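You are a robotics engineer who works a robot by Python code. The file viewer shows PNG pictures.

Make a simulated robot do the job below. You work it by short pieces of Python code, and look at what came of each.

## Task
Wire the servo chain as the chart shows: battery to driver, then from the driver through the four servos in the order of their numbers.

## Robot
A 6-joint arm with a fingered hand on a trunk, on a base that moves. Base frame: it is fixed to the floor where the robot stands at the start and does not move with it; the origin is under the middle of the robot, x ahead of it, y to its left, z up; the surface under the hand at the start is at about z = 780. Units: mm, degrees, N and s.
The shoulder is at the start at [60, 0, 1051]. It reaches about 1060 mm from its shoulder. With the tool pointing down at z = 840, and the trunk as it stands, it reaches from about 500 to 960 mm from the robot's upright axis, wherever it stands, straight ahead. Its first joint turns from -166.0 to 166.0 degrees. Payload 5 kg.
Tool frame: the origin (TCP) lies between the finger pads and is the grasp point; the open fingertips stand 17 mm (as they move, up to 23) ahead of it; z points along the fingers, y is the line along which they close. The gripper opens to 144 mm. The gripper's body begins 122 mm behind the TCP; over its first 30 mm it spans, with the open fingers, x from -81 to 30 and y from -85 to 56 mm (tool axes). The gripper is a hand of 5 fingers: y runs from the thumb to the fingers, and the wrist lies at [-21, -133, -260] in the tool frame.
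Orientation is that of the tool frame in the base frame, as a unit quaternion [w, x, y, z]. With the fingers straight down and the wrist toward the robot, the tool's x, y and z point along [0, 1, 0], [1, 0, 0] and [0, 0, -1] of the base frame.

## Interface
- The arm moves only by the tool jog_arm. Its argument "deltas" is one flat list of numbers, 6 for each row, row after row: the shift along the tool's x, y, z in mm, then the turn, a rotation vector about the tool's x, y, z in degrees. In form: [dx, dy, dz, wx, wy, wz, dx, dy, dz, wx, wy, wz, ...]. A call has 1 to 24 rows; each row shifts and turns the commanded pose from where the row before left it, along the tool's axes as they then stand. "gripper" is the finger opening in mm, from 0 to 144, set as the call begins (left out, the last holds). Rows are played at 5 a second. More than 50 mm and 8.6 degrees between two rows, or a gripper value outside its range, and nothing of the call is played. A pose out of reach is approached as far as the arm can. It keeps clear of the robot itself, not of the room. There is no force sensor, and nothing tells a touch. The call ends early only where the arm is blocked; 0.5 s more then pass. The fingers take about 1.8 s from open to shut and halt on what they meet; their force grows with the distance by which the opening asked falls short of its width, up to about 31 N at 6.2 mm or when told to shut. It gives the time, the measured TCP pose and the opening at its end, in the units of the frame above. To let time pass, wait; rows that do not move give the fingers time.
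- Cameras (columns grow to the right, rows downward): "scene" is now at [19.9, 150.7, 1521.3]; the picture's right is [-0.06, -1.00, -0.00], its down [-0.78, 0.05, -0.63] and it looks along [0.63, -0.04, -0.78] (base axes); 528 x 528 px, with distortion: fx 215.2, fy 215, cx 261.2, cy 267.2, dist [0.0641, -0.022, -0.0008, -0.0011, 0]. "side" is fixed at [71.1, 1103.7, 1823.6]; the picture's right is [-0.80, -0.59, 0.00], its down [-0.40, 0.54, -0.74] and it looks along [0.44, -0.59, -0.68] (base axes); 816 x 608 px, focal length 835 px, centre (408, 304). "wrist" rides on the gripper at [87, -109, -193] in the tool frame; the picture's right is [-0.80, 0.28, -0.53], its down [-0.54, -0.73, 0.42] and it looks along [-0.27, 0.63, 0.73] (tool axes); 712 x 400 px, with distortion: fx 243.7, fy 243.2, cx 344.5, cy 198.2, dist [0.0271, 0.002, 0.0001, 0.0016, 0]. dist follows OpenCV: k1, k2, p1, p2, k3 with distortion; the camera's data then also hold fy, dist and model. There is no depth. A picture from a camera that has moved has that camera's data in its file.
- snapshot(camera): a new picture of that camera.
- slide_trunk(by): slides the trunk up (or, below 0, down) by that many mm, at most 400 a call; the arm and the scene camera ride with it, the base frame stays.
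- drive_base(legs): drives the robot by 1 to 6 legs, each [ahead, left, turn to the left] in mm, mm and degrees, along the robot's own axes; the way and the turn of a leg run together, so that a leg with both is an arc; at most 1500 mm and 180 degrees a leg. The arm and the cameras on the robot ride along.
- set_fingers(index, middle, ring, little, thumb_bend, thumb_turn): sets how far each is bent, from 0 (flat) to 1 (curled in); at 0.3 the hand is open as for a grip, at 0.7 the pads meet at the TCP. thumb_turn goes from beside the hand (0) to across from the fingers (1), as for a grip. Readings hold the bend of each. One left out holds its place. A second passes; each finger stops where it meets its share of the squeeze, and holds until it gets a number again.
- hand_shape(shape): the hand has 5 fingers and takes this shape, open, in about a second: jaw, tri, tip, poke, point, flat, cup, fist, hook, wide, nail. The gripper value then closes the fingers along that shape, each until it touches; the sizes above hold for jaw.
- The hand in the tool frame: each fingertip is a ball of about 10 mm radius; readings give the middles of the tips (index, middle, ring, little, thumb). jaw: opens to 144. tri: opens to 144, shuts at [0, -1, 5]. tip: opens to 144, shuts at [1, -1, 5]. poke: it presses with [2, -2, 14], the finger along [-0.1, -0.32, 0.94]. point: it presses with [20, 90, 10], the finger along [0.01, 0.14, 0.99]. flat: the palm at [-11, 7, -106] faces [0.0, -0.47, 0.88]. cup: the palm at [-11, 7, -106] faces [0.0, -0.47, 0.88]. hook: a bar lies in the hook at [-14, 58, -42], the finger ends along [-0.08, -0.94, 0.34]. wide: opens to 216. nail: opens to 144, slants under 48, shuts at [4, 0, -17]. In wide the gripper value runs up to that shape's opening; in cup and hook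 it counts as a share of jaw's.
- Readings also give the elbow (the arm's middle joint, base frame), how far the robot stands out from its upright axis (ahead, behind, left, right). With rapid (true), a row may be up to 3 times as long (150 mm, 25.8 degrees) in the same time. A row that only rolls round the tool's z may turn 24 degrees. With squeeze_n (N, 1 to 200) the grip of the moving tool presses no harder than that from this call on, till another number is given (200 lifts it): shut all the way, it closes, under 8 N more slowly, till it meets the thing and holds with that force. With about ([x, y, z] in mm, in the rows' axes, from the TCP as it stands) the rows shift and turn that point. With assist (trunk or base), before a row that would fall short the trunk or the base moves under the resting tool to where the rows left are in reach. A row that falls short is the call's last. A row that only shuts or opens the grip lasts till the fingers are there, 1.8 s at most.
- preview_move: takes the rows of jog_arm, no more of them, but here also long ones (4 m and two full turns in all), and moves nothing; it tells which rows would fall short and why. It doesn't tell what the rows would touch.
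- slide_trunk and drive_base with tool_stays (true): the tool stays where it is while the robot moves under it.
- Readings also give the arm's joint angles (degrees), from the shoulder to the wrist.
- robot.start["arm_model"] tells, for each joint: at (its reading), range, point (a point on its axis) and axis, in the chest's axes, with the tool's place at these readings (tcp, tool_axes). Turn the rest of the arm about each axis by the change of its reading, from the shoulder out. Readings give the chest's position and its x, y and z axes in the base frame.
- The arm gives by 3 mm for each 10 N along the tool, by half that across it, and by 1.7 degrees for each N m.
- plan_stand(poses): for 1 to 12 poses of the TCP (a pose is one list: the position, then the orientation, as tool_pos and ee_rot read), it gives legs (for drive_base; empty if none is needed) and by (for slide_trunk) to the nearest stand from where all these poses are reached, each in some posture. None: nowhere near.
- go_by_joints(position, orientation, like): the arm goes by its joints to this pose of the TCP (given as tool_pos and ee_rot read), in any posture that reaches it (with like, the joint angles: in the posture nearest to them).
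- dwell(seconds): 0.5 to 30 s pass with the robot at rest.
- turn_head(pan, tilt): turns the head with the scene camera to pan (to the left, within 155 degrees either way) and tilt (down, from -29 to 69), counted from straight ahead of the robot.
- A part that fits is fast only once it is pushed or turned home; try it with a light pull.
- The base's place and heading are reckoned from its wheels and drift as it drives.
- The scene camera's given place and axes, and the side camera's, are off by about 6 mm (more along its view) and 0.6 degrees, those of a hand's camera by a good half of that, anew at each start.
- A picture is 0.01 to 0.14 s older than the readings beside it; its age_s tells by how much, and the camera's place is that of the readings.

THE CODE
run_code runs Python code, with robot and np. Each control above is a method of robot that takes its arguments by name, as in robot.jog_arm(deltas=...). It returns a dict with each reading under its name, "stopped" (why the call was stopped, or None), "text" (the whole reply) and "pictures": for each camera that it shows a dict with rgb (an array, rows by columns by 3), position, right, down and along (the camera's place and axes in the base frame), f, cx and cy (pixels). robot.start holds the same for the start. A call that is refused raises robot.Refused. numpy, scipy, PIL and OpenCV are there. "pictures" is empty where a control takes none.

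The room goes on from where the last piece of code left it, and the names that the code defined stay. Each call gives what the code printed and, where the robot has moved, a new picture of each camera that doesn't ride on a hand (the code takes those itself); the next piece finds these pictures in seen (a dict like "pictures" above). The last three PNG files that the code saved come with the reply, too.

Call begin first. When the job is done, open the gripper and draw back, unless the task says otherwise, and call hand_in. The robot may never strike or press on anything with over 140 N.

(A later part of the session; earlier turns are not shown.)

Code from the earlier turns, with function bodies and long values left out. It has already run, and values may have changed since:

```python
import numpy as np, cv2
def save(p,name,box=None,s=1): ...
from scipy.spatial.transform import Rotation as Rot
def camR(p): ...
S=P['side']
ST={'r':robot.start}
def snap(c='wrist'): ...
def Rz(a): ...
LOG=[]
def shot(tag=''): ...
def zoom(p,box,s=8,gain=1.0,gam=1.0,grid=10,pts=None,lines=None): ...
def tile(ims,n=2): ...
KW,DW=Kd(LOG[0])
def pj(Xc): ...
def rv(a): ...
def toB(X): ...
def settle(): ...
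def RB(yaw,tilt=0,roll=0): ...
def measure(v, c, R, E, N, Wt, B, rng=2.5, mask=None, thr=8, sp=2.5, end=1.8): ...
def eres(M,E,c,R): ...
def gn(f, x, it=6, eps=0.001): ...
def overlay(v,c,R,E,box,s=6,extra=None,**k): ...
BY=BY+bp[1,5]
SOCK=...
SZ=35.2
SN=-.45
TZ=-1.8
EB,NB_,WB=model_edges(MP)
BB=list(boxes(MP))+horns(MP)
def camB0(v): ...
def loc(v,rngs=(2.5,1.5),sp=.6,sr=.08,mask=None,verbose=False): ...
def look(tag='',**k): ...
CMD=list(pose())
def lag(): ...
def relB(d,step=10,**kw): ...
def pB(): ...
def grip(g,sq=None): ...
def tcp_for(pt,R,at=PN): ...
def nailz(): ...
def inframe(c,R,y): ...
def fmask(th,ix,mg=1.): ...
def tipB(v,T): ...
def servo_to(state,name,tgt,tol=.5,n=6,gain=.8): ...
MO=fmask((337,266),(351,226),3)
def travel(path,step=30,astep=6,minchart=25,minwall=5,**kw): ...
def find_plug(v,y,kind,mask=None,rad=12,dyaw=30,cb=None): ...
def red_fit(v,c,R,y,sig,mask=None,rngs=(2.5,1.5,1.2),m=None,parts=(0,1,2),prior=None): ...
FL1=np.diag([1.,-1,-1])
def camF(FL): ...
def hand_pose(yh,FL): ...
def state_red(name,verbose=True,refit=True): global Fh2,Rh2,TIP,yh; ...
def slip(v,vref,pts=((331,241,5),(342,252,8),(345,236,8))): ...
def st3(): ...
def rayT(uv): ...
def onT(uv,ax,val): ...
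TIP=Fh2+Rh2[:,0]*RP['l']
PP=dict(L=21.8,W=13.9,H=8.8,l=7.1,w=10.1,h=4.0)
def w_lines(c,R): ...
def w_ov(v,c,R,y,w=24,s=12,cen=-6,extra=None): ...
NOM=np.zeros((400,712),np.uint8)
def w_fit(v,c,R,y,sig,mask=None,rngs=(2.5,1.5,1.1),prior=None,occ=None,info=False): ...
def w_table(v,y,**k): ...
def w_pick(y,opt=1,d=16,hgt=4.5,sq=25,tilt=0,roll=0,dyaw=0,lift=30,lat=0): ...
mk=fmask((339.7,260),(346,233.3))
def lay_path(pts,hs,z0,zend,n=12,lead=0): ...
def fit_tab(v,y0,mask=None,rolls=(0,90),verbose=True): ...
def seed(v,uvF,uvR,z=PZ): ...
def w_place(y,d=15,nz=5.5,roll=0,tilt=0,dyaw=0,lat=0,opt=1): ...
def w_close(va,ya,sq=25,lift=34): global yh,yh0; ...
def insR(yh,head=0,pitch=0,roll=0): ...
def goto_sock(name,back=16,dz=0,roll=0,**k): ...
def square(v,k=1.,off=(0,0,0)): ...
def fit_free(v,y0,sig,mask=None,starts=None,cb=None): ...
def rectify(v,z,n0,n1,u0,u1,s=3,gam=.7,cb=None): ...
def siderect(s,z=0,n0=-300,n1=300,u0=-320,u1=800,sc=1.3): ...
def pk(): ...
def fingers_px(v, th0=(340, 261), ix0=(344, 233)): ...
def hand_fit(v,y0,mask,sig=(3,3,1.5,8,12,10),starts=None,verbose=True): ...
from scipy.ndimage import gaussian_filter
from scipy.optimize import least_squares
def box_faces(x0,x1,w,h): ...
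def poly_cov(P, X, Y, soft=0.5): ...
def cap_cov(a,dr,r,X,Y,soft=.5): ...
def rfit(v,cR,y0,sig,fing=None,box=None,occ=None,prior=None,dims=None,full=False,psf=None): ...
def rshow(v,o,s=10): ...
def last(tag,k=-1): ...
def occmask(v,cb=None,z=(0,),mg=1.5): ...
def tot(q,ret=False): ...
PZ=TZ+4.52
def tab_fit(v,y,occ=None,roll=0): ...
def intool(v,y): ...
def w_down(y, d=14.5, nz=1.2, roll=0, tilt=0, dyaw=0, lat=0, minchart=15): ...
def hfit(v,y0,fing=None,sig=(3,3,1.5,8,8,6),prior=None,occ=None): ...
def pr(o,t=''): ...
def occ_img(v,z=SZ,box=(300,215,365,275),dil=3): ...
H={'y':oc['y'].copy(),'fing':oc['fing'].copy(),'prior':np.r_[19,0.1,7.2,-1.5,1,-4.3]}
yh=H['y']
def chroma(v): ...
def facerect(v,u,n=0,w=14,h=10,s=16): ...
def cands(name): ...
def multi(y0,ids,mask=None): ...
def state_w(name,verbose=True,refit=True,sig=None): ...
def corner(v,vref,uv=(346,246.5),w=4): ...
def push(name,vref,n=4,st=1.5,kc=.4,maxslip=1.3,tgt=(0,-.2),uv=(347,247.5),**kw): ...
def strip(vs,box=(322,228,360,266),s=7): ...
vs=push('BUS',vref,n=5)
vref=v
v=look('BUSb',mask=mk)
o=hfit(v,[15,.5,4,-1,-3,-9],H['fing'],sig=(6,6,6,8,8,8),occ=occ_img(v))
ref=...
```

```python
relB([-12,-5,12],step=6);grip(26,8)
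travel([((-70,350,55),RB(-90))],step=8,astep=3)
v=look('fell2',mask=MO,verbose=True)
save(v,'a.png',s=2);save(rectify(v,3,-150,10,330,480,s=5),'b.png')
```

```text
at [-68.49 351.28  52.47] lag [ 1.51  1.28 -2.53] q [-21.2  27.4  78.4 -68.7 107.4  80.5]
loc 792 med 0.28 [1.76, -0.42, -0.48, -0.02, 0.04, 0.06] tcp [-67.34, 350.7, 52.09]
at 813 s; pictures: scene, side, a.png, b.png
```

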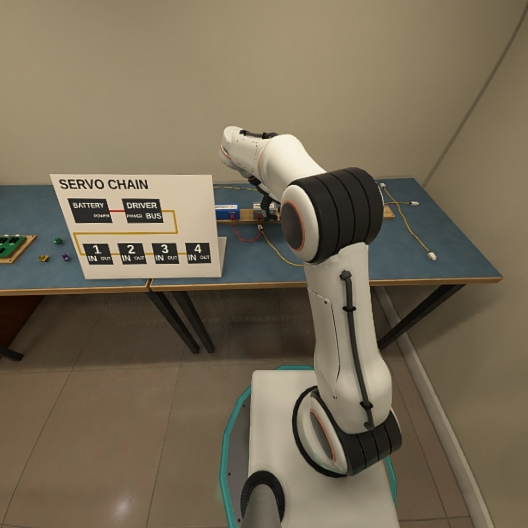

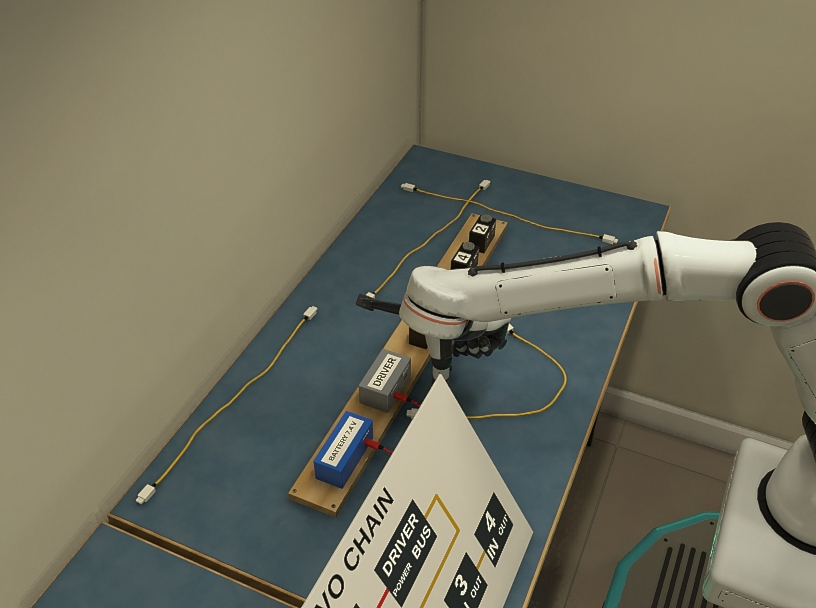

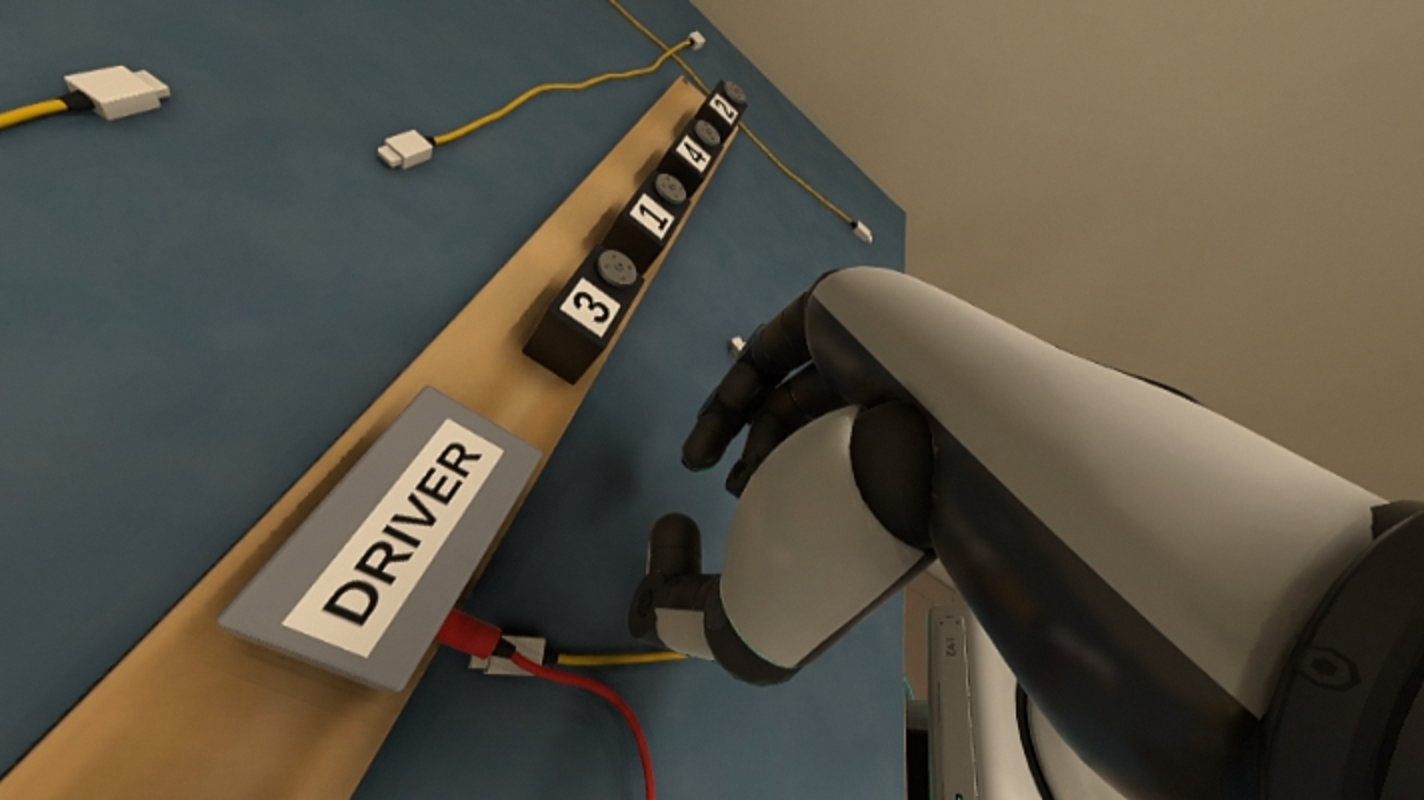

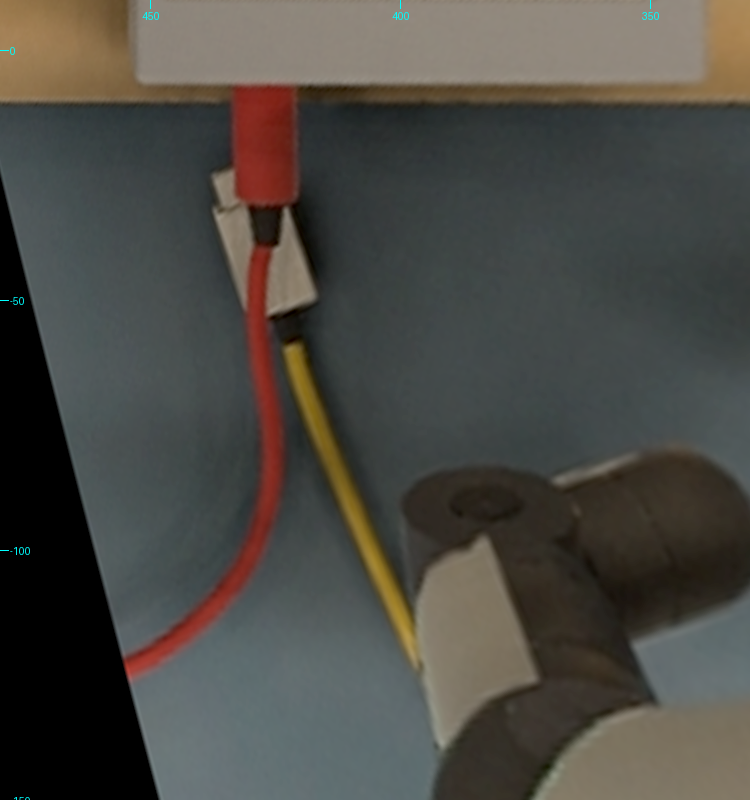

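```python
yQ=np.r_[-96,175,PZ,-34,0,0]
def viewQ(y,d=28,up=30,roll=10,tag='pre',minchart=15):
    Rg=RB(y[3]-90,0,roll);G=y[:3]-Rz(y[3])@[d+6,0,0];p=tcp_for([G[0],G[1],up],Rg)
    q=pB();travel([((q[0],q[1],max(q[2],70)),CMD[1]),((p[0],p[1],70),Rg),(p,Rg)],step=20,astep=5,minchart=minchart)
    v=shot(tag);y=find_plug(v,y,'white');y=fit_tab(v,y);o=tab_fit(v,y,roll=0 if abs(y[5])<45 else 90);print(o['y'],'rms %.1f'%o['rms']);return v,o
v,o=viewQ(yQ)
ims=[rshow(v,o,8)]
if abs(o['y'][5])<10:
    va,oa=w_down(o['y'],d=28.5,nz=1.5,roll=10);ims.append(rshow(va,oa,8))
save(tile(ims,1),'a.png');save(zoom(va,(290,210,370,290),8,gam=.6),'b.png')
```

```text
at [-127.03  196.98   22.97] lag [-0.09  0.44 -1.04] q [ -1.5  20.8  89.5 -54.5 103.5  96.2]
 roll 0 inl 80 of 96 med 0.11 [-96.36 174.66   2.71 -32.82  -0.13   0.03]
 roll 90 inl 33 of 55 med 0.24 [-95.44 173.08   5.15 -34.61  -0.09  91.37]
[-96.2  174.57   2.72 -32.91   0.    -0.01] rms 6.8
at [-121.98  194.4    11.77] lag [ 0.95  1.87 -0.24] q [ -1.2  21.9  89.7 -54.1 101.6  96.5]
nail [-120.88  189.74    4.98] lag [ 0.88 -0.83  5.63] plug [-97.3  174.85   2.72 -32.68] rms 7.1 in tool [30.83  0.71  4.1  -0.24  0.24 -9.48]
at 825 s; pictures: scene, side, a.png, b.png
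```

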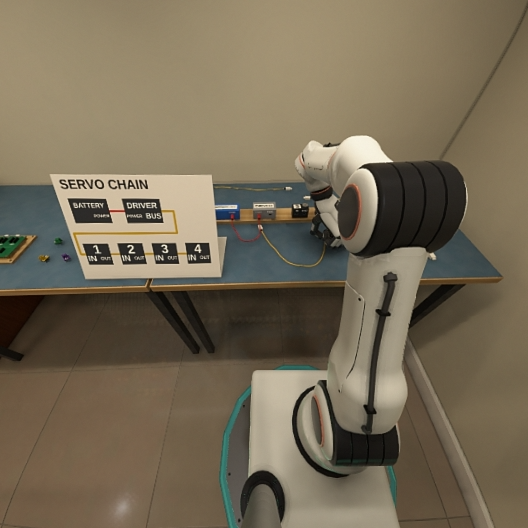

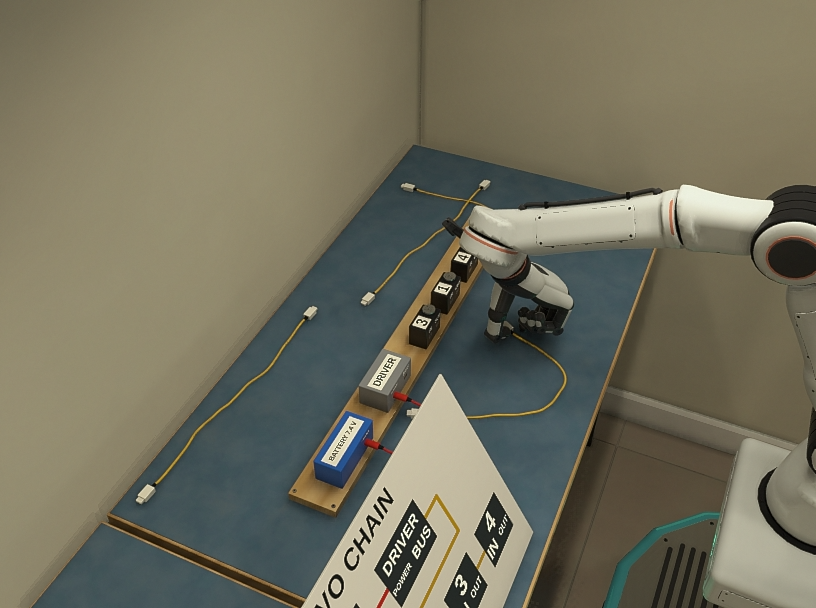

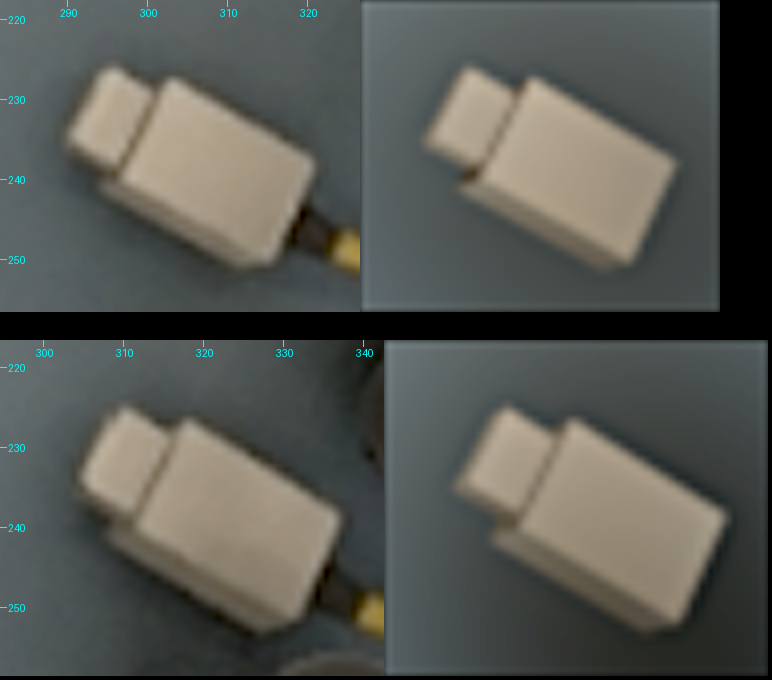

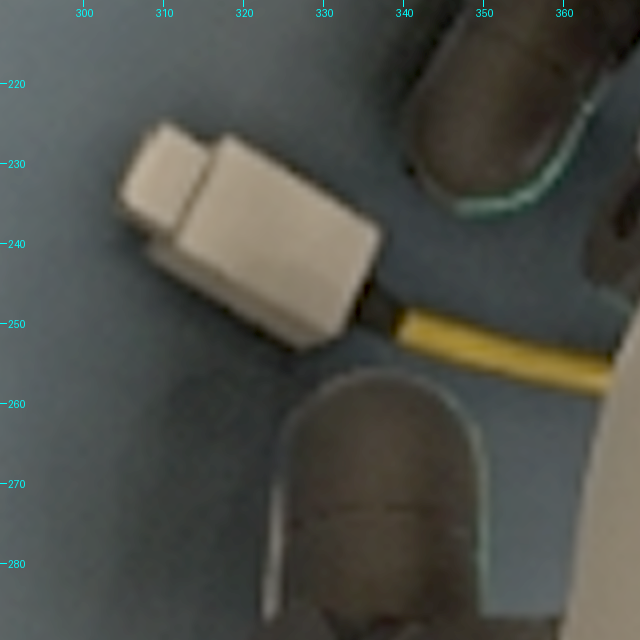

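```python
FG0=[(342.5,256),(345,235.5)]
def hfit(v,y0,fing=None,sig=(3,3,1.5,8,8,6),prior=None,occ=None,box=None):
    box=box or ((304,222,358,266) if y0[0]<24 else (296,216,346,260))
    return rfit(v,camF(FL1),y0,sig,fing=FG0 if fing is None else fing,prior=prior,occ=occ,full=True,box=box)
print(grip(0,8));vb=shot('pick b');y0=intool(va,oa['y']);y0[2]=intool(vb,oa['y'])[2];ob=hfit(vb,y0);pr(ob,'shut');print(nailz(),lag(),ST['r']['fingertips'][0],ST['r']['fingertips'][4])
relB([0,0,34],step=6);ims=[zoom(vb,(296,216,366,276),6,gam=.6)];oc=ob
for k in range(3):
    settle();vc=shot('pick c');oc=hfit(vc,oc['y'],oc['fing'],prior=ob['y']);pr(oc,'lift');ims.append(zoom(vc,(296,216,366,276),6,gam=.6))
    settle()
save(tile(ims,2),'a.png');save(rshow(vc,oc),'b.png')
```

```text
0.0
shut [35.4, 4.3, 10.1, 3.0, -1.1, -13.6] rms 5.8 fing [340.5, 252.9, 344.3, 236.1] gap 0.0
[-121.84  189.09    1.07] [-0.08 -1.44  1.73] [5.4, 7.3, -16.9] [3.2, -11.5, -17.7]
lift [35.8, 3.8, 9.8, 1.7, -2.5, -18.6] rms 5.1 fing [341.5, 250.3, 344.2, 238.9] gap 0.0
lift [35.8, 3.9, 9.8, 1.7, -2.5, -18.6] rms 5.3 fing [341.5, 250.2, 344.1, 239.2] gap 0.0
lift [35.8, 3.9, 9.8, 1.7, -2.5, -18.7] rms 5.1 fing [341.5, 250.2, 344.1, 239.2] gap 0.0
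at 832 s; pictures: scene, side, a.png, b.png
```

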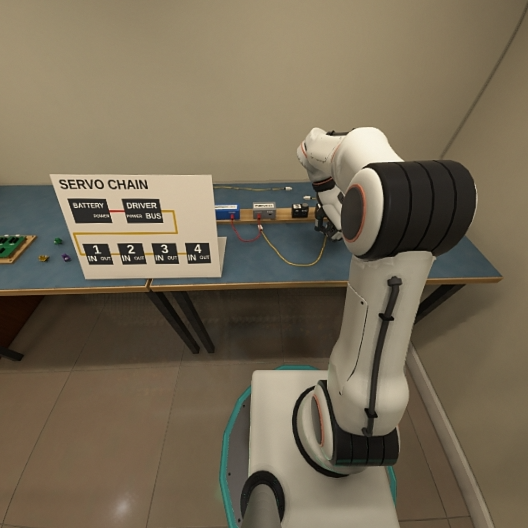

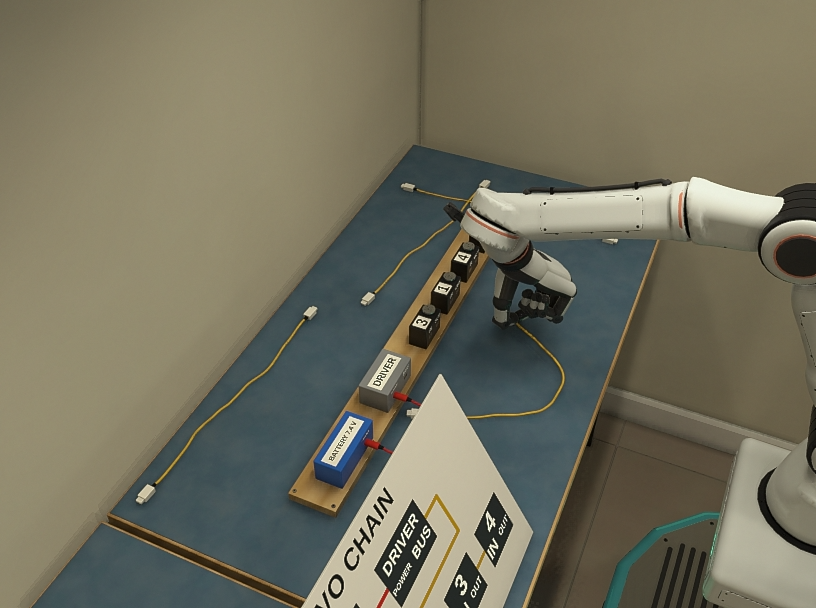

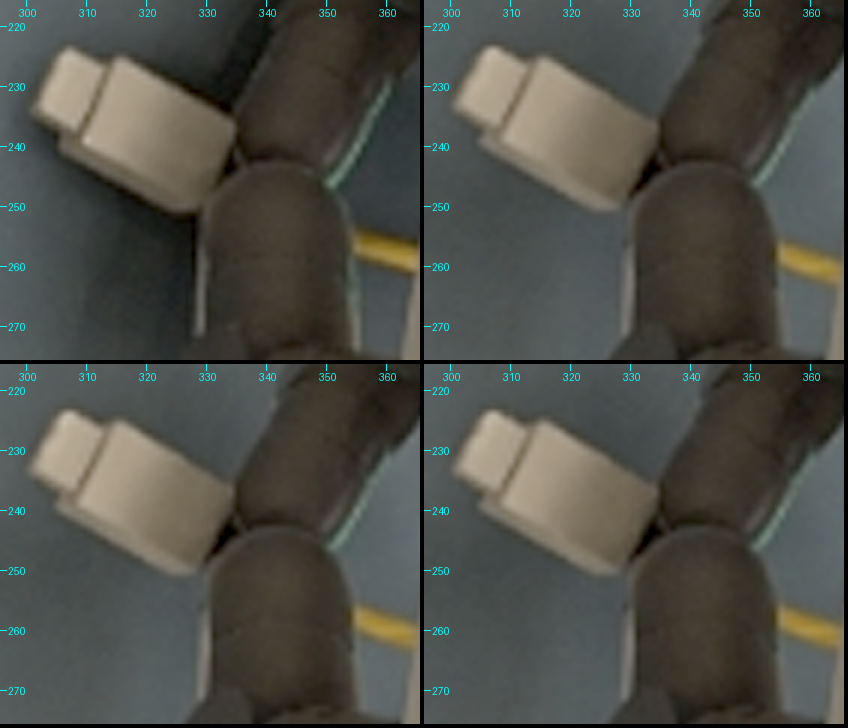

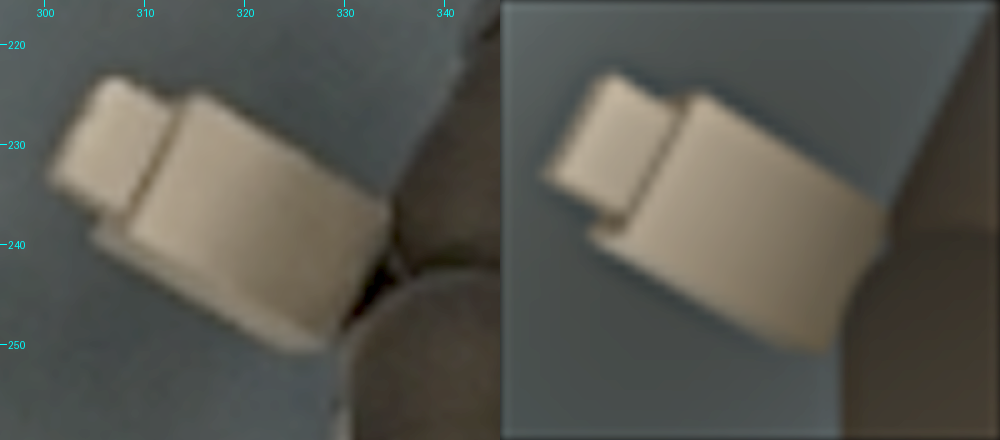

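```python
MB=fmask((342,255),(344.5,234),mg=1.2)
MB2=MB.copy();cv2.circle(MB2,(335,245),4,1,-1)
def bfit(v,y0,sig=(5,5,5,8,8,10),prior=None,occ=None):
    m=MB2 if occ is None else (MB2|occ)
    return rfit(v,camF(FL1),y0,sig,occ=m,prior=prior,full=True,box=(294,214,342,260))
for x in (va,vb,LOG[-3],LOG[-2],LOG[-1]):
    o=bfit(x,[33,2,7,1,0,-12]) if x is not va else rfit(x,camF(FL1),intool(va,oa['y']),(5,5,5,8,8,10),occ=MO,full=True);print(x['tag'],o['y'],o['sd'],round(o['rms'],1))
loc(vb,mask=MB,verbose=True);loc(va,mask=MO,verbose=True)
ot=rfit(vb,camB0(vb),[-96,175,PZ,-31,0,0],[3,3,.02,8,.1,.1],occ=MB2,full=True);print('on table',ot['y'],ot['rms'],intool(vb,ot['y']))
print(intool(va,oa['y']))
save(np.vstack([rshow(vc,o)]),'a.png');save(rshow(vb,ot),'b.png')
```

```text
pick a [30.96  0.93  4.44 -0.7   1.28 -9.79] [0.15 0.24 0.41 0.56 0.91 0.96] 7.1
pick b [ 35.06   3.73   9.19   2.63  -0.43 -13.45] [0.14 0.22 0.34 0.7  1.13 1.03] 6.1
pick c [ 35.65   3.6    9.38   1.67  -2.48 -18.48] [0.16 0.24 0.42 0.8  1.33 1.03] 5.3
pick c [ 35.77   3.83   9.77   1.62  -2.38 -18.65] [0.15 0.23 0.39 0.77 1.3  1.  ] 5.4
pick c [ 35.73   3.77   9.66   1.7   -2.42 -18.66] [0.17 0.25 0.43 0.8  1.33 1.04] 5.2
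loc 685 med 0.30 [-0.94, -0.45, -1.11, 0.03, -0.44, 0.07] tcp [-123.5, 190.08, -7.44]
loc 697 med 0.32 [-0.67, -0.49, -1.73, 0.02, -0.42, 0.14] tcp [-122.39, 190.7, -4.13]
on table [-94.21 173.31   2.72 -30.46  -0.    -0.01] 6.460720985116283 [34.55  2.97  7.77  2.08  0.39 -9.79]
[30.83  0.71  4.1  -0.24  0.24 -9.48]
at 832 s; pictures: a.png, b.png
```

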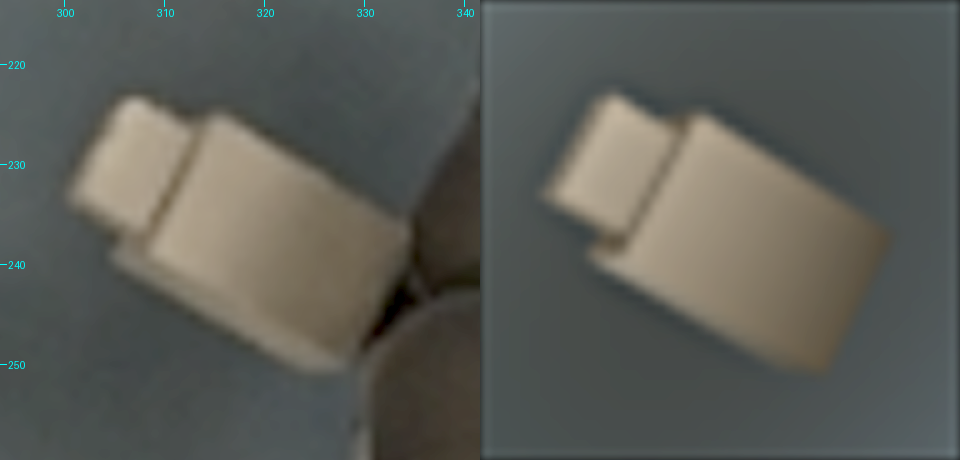

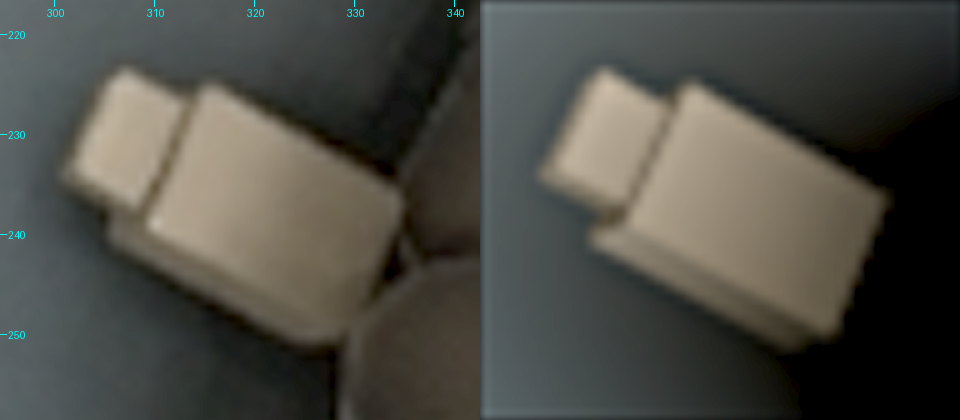

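```python
def section(W,Hh,b):
    w=W/2;h=Hh/2;return np.array([[w,-h+b],[w,h-b],[w-b,h],[-w+b,h],[-w,h-b],[-w,-h+b],[-w+b,-h],[w-b,-h]])
def bevel_faces(x0,x1,W,Hh,b):
    s_=section(W,Hh,b);F=[]
    for i in range(8):
        p,q=s_[i],s_[(i+1)%8];n=np.array([0,q[1]-p[1],-(q[0]-p[0])]);F.append((np.array([[x0,*p],[x1,*p],[x1,*q],[x0,*q]]),n))
    F.append((np.c_[np.full(8,x1),s_],np.array([1.,0,0])));F.append((np.c_[np.full(8,x0),s_],np.array([-1.,0,0])));return F
def pcov(P,X,Y,soft=.5):
    if len(P)==4:return poly_cov(P,X,Y,soft)
    a=P;b=np.roll(P,-1,0);e=b-a;L=np.linalg.norm(e,axis=1)+1e-9;A=np.cross(a,b).sum();s=np.sign(A)
    d=[np.clip(s*(e[k,0]*(Y-a[k,1])-e[k,1]*(X-a[k,0]))/L[k]/soft+.5,0,1) for k in range(8)]
    return np.min([np.clip(d[k]+d[k+4]-1,0,1) for k in range(4)],0)
M2=dict(L=21.6,W=14.,H=9.05,l=6.95,w=9.8,h=4.6,b=.7,g=2.2,s=.55,a=.6,r=1.3)
def rfit2(v,cR,y0,sig,box=None,occ=None,prior=None,m=None,full=False,its=2):
    m=m or M2;c,R=cR;y0=np.array(y0,float);prior=y0 if prior is None else np.array(prior,float);sig=np.array(sig,float)
    if box is None:
        cc,RR=inframe(c,R,y0);q=pj((np.array([[x,a,b] for x in(-22,7) for a in(-7,7) for b in(-4.4,4.4)])-cc)@RR);box=(*(np.floor(q.min(0))-5).astype(int),*(np.ceil(q.max(0))+5).astype(int))
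    x0,y0_,x1,y1=box;J=v['rgb'][y0_-6:y1+6,x0-6:x1+6].astype(float);K=J.copy()
    for i in range(8):K=(J+m['a']*gaussian_filter(K,(m['r'],m['r'],0)))/(1+m['a'])
    K=np.clip(K[6:-6,6:-6],3,255).reshape(-1,3);I=(K/255)**m['g'];gw=255/m['g']*np.clip(I.mean(1),.02,1)**(1/m['g']-1)
    X,Y=np.meshgrid(np.arange(x0-.25,x1-.5,.5),np.arange(y0_-.25,y1-.5,.5));Xp,Yp=np.meshgrid(np.linspace(-1,1,x1-x0),np.linspace(-1,1,y1-y0_));Xp=Xp.ravel();Yp=Yp.ravel()
    cc,RR=inframe(c,R,y0);FB=bevel_faces(-m['L'],0,m['W'],m['H'],m['b']);FN=box_faces(0,m['l'],m['w'],m['h'])[:5]
    W=np.ones(len(I))
    if occ is not None: W=W*(occ[y0_:y1,x0:x1].ravel()==0)
    hull=cv2.convexHull(np.round(pj((np.vstack([f[0] for f in FB+FN])-cc)@RR)-[x0,y0_]).astype(np.int32));mm=np.zeros((y1-y0_,x1-x0),np.uint8);cv2.fillConvexPoly(mm,hull,1);W=W*cv2.dilate(mm,cv2.getStructuringElement(cv2.MORPH_ELLIPSE,(11,11))).ravel()
    def layers(p):
        cc,RR=inframe(c,R,p);out=[]
        for F in ((FB,FN) if cc[0]>0 else (FN,FB)):
            Ls=[pcov(pj((P-cc)@RR),X,Y) for P,n in F if np.dot(n,cc-P.mean(0))>0];tot=np.clip(sum(Ls),0,1);out=[o*(1-tot) for o in out]+Ls
        out=np.array(out);out=out.reshape(len(out),y1-y0_,2,x1-x0,2).mean((2,4));return gaussian_filter(out,(0,m['s'],m['s']),mode='nearest').reshape(len(out),-1)
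    def model(p,w):
        L=layers(p);pl=L.sum(0);bg=1-pl;B=np.array([bg,bg*Xp,bg*Yp,bg*Xp*Yp,bg*Xp**2,bg*Yp**2,pl,pl*Xp,pl*Yp,pl*Xp*Xp,pl*Xp*Yp]+list(L)).T;ww=(w*gw/gw.mean())[:,None];Bw=B*ww
        reg=np.r_[[1e-3]*11,[.25]*len(L)];k=np.linalg.solve(Bw.T@Bw+np.diag(reg),Bw.T@(I*ww));return B@k,np.sqrt(.25)*k[11:].ravel()*gw.mean()
    p=y0.copy();w=W.copy();sc=np.r_[1,1,1,4,4,4.];nz=60
    for it in range(its):
        def f(z):
            Im,k=model(z*sc,w);return np.r_[((Im-I)*(w*gw)[:,None]).ravel()/18,np.linalg.norm(k)/18,(z*sc-prior)/sig]
        def jac(z):
            f0=f(z);return np.array([(f(z+np.eye(6)[i]*.05)-f0)/.05 for i in range(6)]).T
        s=least_squares(f,p/sc,jac,max_nfev=12,xtol=1e-4,ftol=1e-4);p=s.x*sc
        Im=model(p,w)[0];r=np.linalg.norm(Im-I,axis=1)*gw/1.73;w=W/np.sqrt(1+(r/5)**2)
    out=dict(y=p,fing=np.zeros((0,2)),rms=np.sqrt((r**2*W).sum()/W.sum()),sd=np.sqrt(np.diag(np.linalg.inv(s.jac.T@s.jac)))*sc,box=box)
    if full:out['im']=(np.clip(Im,0,1)**(1/m['g'])*255*(W>0)[:,None]).reshape(y1-y0_,x1-x0,3).astype(np.uint8)
    return out
for g in (1.,1.6,2.2):
    m=dict(M2,g=g);print('gamma',g)
    for x in (va,vb,vc):
        o=rfit2(x,camF(FL1),[35,3,8,2,0,-12] if x is not va else intool(va,oa['y']),(5,5,5,8,8,10),occ=MO if x is va else MB2,m=m,full=True);print('  ',x['tag'],o['y'],o['sd'],round(o['rms'],2))
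save(rshow(vc,o),'a.png')
```

```text
gamma 1.0
   pick a [31.77  2.06  6.68 -0.29  0.86 -9.81] [0.12 0.19 0.31 0.55 0.87 1.5 ] 3.82
   pick b [ 35.8    5.3   12.03   2.81  -0.66 -13.43] [0.13 0.19 0.33 0.58 1.   1.43] 5.34
   pick c [ 35.21   3.3    8.98   0.75  -1.12 -16.7 ] [0.16 0.24 0.42 0.71 1.15 1.44] 5.11
gamma 1.6
   pick a [ 31.15   1.04   4.73  -0.47   1.54 -10.29] [0.15 0.23 0.39 0.61 1.   1.57] 4.21
   pick b [ 34.18   2.92   7.98   1.19   2.28 -14.65] [0.15 0.25 0.42 0.93 1.53 1.72] 6.61
   pick c [ 34.79   3.02   8.54  -0.03   0.47 -19.28] [0.15 0.26 0.45 0.77 1.21 1.37] 5.56
gamma 2.2
   pick a [ 30.57   0.13   3.02  -0.38   1.33 -10.67] [0.15 0.22 0.37 0.71 1.1  1.73] 4.4
   pick b [ 33.76   2.52   7.69   0.79   3.67 -23.15] [0.14 0.27 0.46 0.88 1.43 1.35] 7.12
   pick c [ 34.24   2.33   7.56  -0.79   1.74 -24.25] [0.16 0.32 0.53 0.85 1.33 1.19] 5.68
at 832 s; pictures: a.png
```

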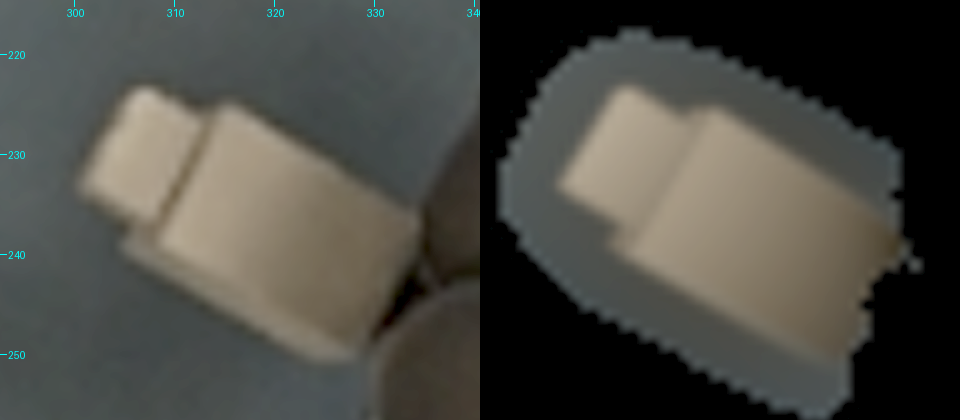

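```python
HB={'y':np.r_[35.6,3.7,9.5,1.7,-2,-18],'sig':(4,4,1.,6,5,8)};HB['prior']=HB['y'].copy()
def state_b(name,verbose=True,refit=True):
    global yh,TIP
    v=look(name,mask=MB);pt,Rt=v['tb']
    o=bfit(v,HB['y'],sig=HB['sig'],prior=HB['prior'],occ=occ_img(v,box=(290,210,350,265)));v['o']=o;HB['y']=yh=o['y']
    Fh,Rh=hand_pose(yh,FL1);TIP=Fh+Rh[:,0]*PP['l'];e=tipB(v,TIP)-[SN,SOCK[name],SZ];ang=Rot.from_matrix(Rt@Rh).as_euler('ZYX',degrees=True)
    v['e']=e;v['ang']=ang;v['tcp']=pt
    if verbose:print(v['id'],'tip',np.round(e,1).tolist(),'ypr',np.round(ang,1).tolist(),'yh',np.round(yh,1).tolist(),'tcp',np.round(pt-[0,SOCK[name],SZ],1).tolist(),'rms %.1f'%o['rms'],'lag',np.round(lag(),1).tolist())
    if o['rms']>13:raise RuntimeError('bad fit')
    return v,e
yh=HB['y'];goto_sock('1IN',22,dz=2)
v,e=state_b('1IN');ims=[rshow(v,v['o'],8)]
square(v)
v,e=state_b('1IN');ims.append(rshow(v,v['o'],8))
save(tile(ims,1),'a.png');save(v,'b.png',s=2)
```

```text
at [-66.82 189.87  28.77] lag [-1.42 -0.17  0.23] q [  2.9  24.3  82.5 -46.1  89.7  65.2]
279 tip [-21.2, -1.2, 0.3] ypr [-0.0, -0.7, -0.2] yh [35.9, 3.7, 9.5, 2.1, -2.7, -18.3] tcp [-64.9, -1.1, -8.3] rms 4.4 lag [-1.4, -0.2, 0.2]
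280 tip [-20.6, -0.8, 1.0] ypr [-0.0, 0.1, -0.3] yh [36.0, 3.8, 9.5, 1.9, -2.5, -18.3] tcp [-64.4, -0.7, -7.2] rms 4.3 lag [1.2, -1.0, 0.4]
at 837 s; pictures: scene, side, a.png, b.png
```

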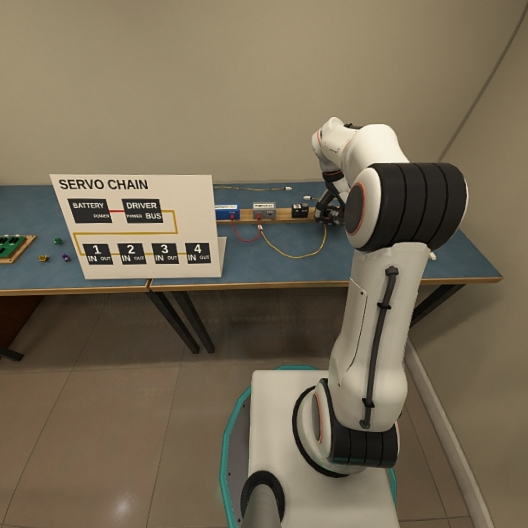

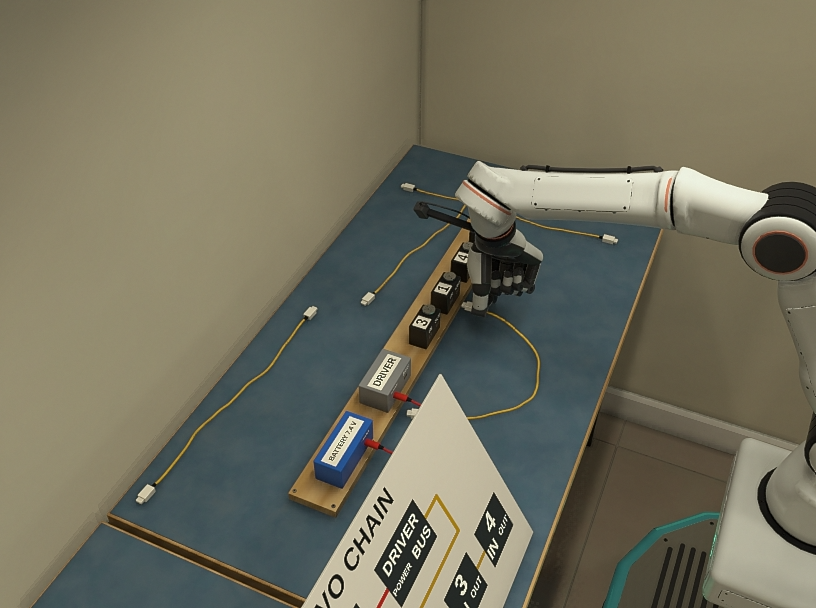

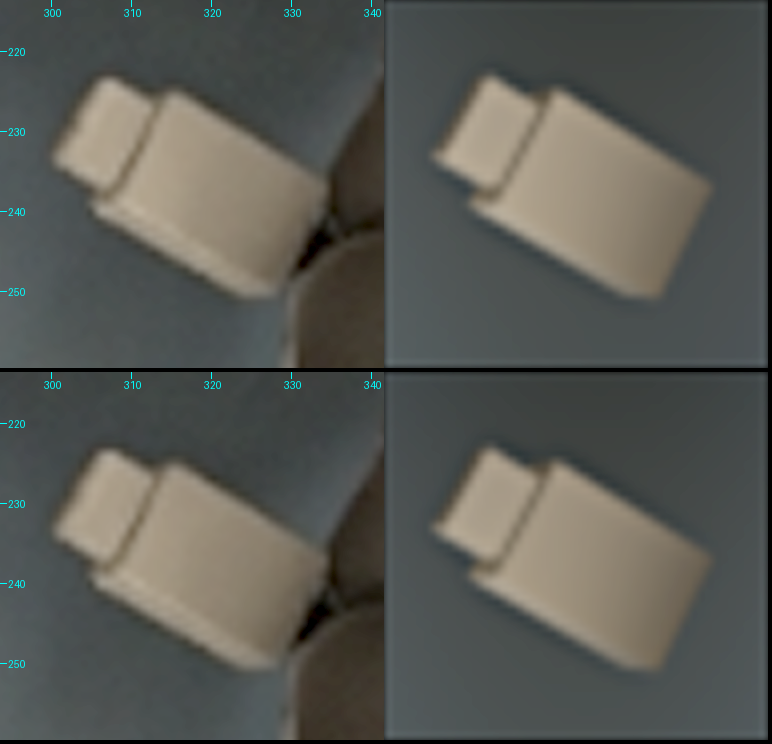

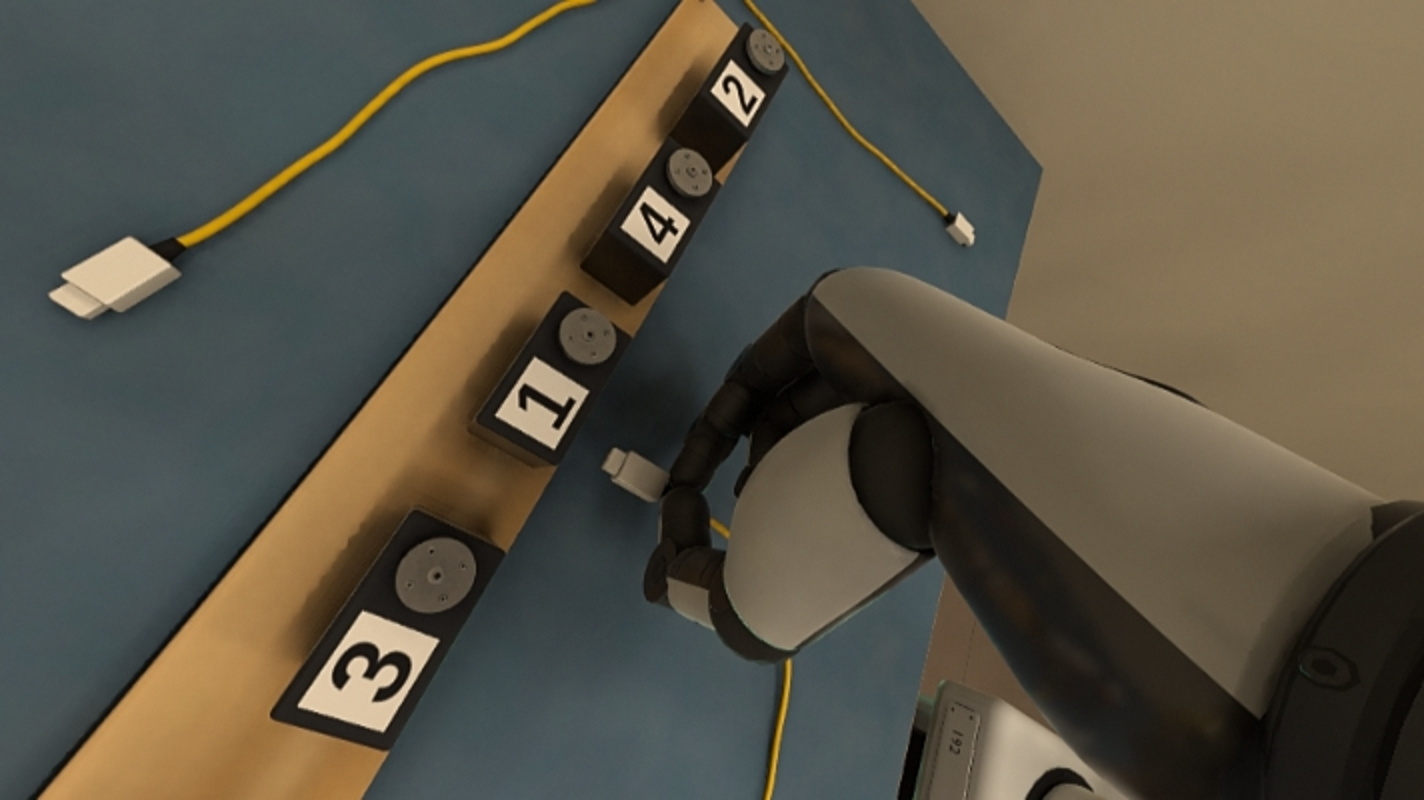

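```python
s=snap('side')
def sideB(): return toB(np.array(S['position'],float)),Rz(BY).T@camR(S)
class SideCam:
    # lets the wrist-camera fitting code run on a crop of the side picture
    def __init__(s_,s,x0,y0): s_.s=s;s_.o=(x0,y0)
    def __enter__(s_):
        global KW,DW
        s_.k=(KW,DW);x0,y0=s_.o;KW=np.array([[S['f'],0,S['cx']-x0],[0,S['f'],S['cy']-y0],[0,0,1.]]);DW=np.zeros(5)
        return {'rgb':np.ascontiguousarray(s_.s['rgb'][y0:y0+400,x0:x0+712])}
    def __exit__(s_,*a):
        global KW,DW
        KW,DW=s_.k
def side_loc(s,mask=None,init=None):
    with SideCam(s,50,150) as w:
        c0,R0=init or sideB();x=np.zeros(6);sp=np.ones(3)*8;sr=np.ones(3)*.6
        for rng in(3,2,1.5,1.2):
            M=measure(w,c0+x[:3],rv(x[3:])@R0,EB,NB_,WB,BB,rng,mask=NOM if mask is None else mask,sp=.8,end=.7)
            def f(x):
                r=eres(M,EB,c0+x[:3],rv(x[3:])@R0)*M['w'];r=r/np.sqrt(np.sqrt(1+(r/.3)**2))/.6
                return np.r_[x[:3]/sp,x[3:]/sr,r],np.r_[np.zeros(6,bool),np.ones(len(r),bool)]
            x,cov=gn(f,x,8)
        c,R=c0+x[:3],rv(x[3:])@R0;print(len(M['t']),np.median(abs(eres(M,EB,c,R))),x)
        return c,R
ms=NOM.copy();ms[:130,400:]=1
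SC=side_loc(s,ms)
pt,Rt=v['tb'];Fh,Rh=hand_pose(yh,FL1);yb=np.r_[pt+Rt@Fh,Rot.from_matrix(Rt@Rh).as_euler('ZYX',degrees=True)]
with SideCam(s,50,150) as w:
    im=overlay(w,*SC,EB,(350,110,440,205),10,extra=w_lines(*inframe(*SC,yb)),gam=.6)
    save(np.hstack([im,zoom(w,(350,110,440,205),10,gam=.6)]),'a.png')
```

```text
678 0.1193067977033351 [ 7.06 -4.41 -0.43  0.13  0.59  0.35]
at 837 s; pictures: a.png
```

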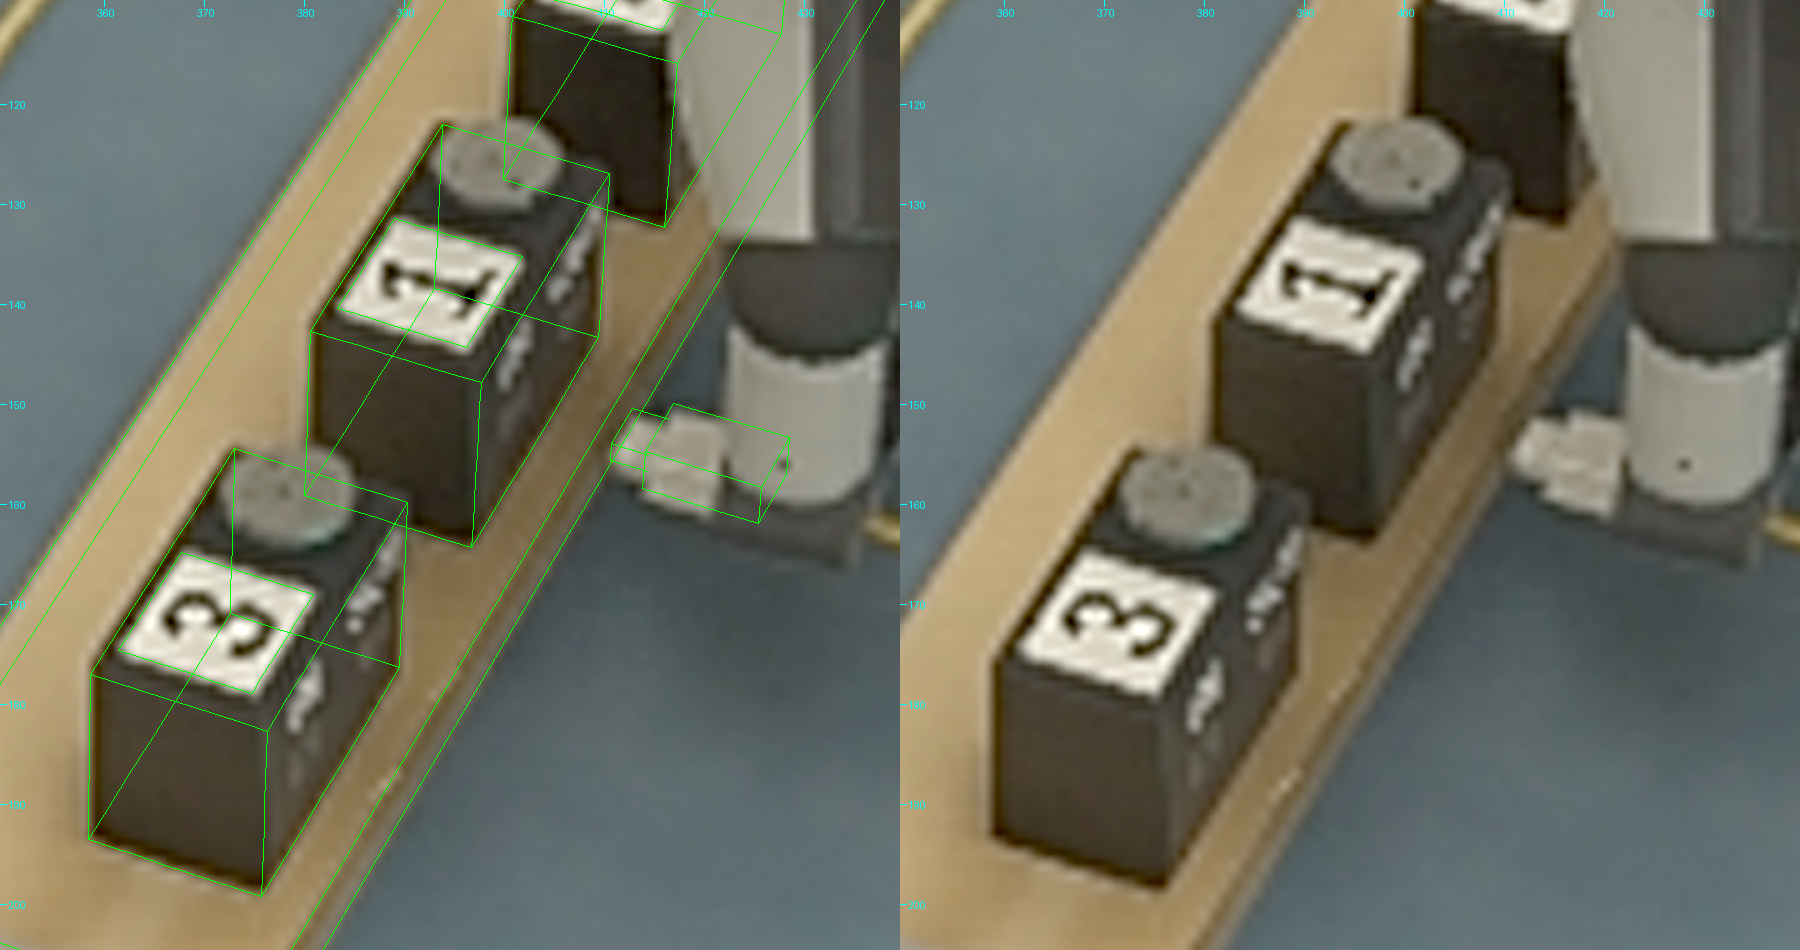

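```python
def side_check(v,yh,n=3,show=True,xcut=None):
    ss=[snap('side') for i in range(n)];s=dict(ss[0]);s['rgb']=np.mean([x['rgb'] for x in ss],0).round().astype(np.uint8)
    pt,Rt=v['tb'];Fh,Rh=hand_pose(yh,FL1);yb=np.r_[pt+Rt@Fh,Rot.from_matrix(Rt@Rh).as_euler('ZYX',degrees=True)]
    dw=yb[:3]-v['cb'][0];dw/=-dw[2]
    with SideCam(s,50,150) as w:
        P=lambda X:pj((np.array(X,float)-SC[0])@SC[1]);q=P(yb[:3]);occ=NOM.copy();occ[:,int(xcut or q[0]+6.5):]=1
        a,b=P([-9.4,yb[1]+100,TZ]),P([-9.4,yb[1]-100,TZ]);cv2.fillPoly(occ,[np.array([a+[1,0],b+[1,0],b-[80,0],a-[80,0]]).round().astype(np.int32)],1)
        box=(int(q[0]-11),int(q[1]-10),int(q[0]+9),int(q[1]+11));o=rfit(w,SC,yb,[3,3,3,1,1,1],occ=occ,box=box,full=True)
        d=P(o['y'][:3])-q;g=P(yb[:3]+dw)-q;k=d@g/(g@g);print('side px',d,'per mm down',g,'-> lower by %.2f'%k,'resid',d-k*g)
        im=np.hstack([rshow(w,o,20),zoom(w,box,20,gam=.6,lines=w_lines(*inframe(*SC,yb)))])
    return k,im
k,im=side_check(v,yh);save(im,'a.png')
# bias check on a resting plug of known place
with SideCam(snap('side'),50,150) as w:
    o=rfit(w,SC,[154.2,223.9,PZ,81,0,0],[3,3,.01,3,.1,.1],full=True);print('C1 by side',o['y']);save(rshow(w,o,20),'b.png')
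```

```text
side px [0.18 0.83] per mm down [0.17 0.39] -> lower by 1.95 resid [-0.15  0.06]
C1 by side [154.13 225.33   2.72  81.45   0.01  -0.  ]
at 837 s; pictures: a.png, b.png
```

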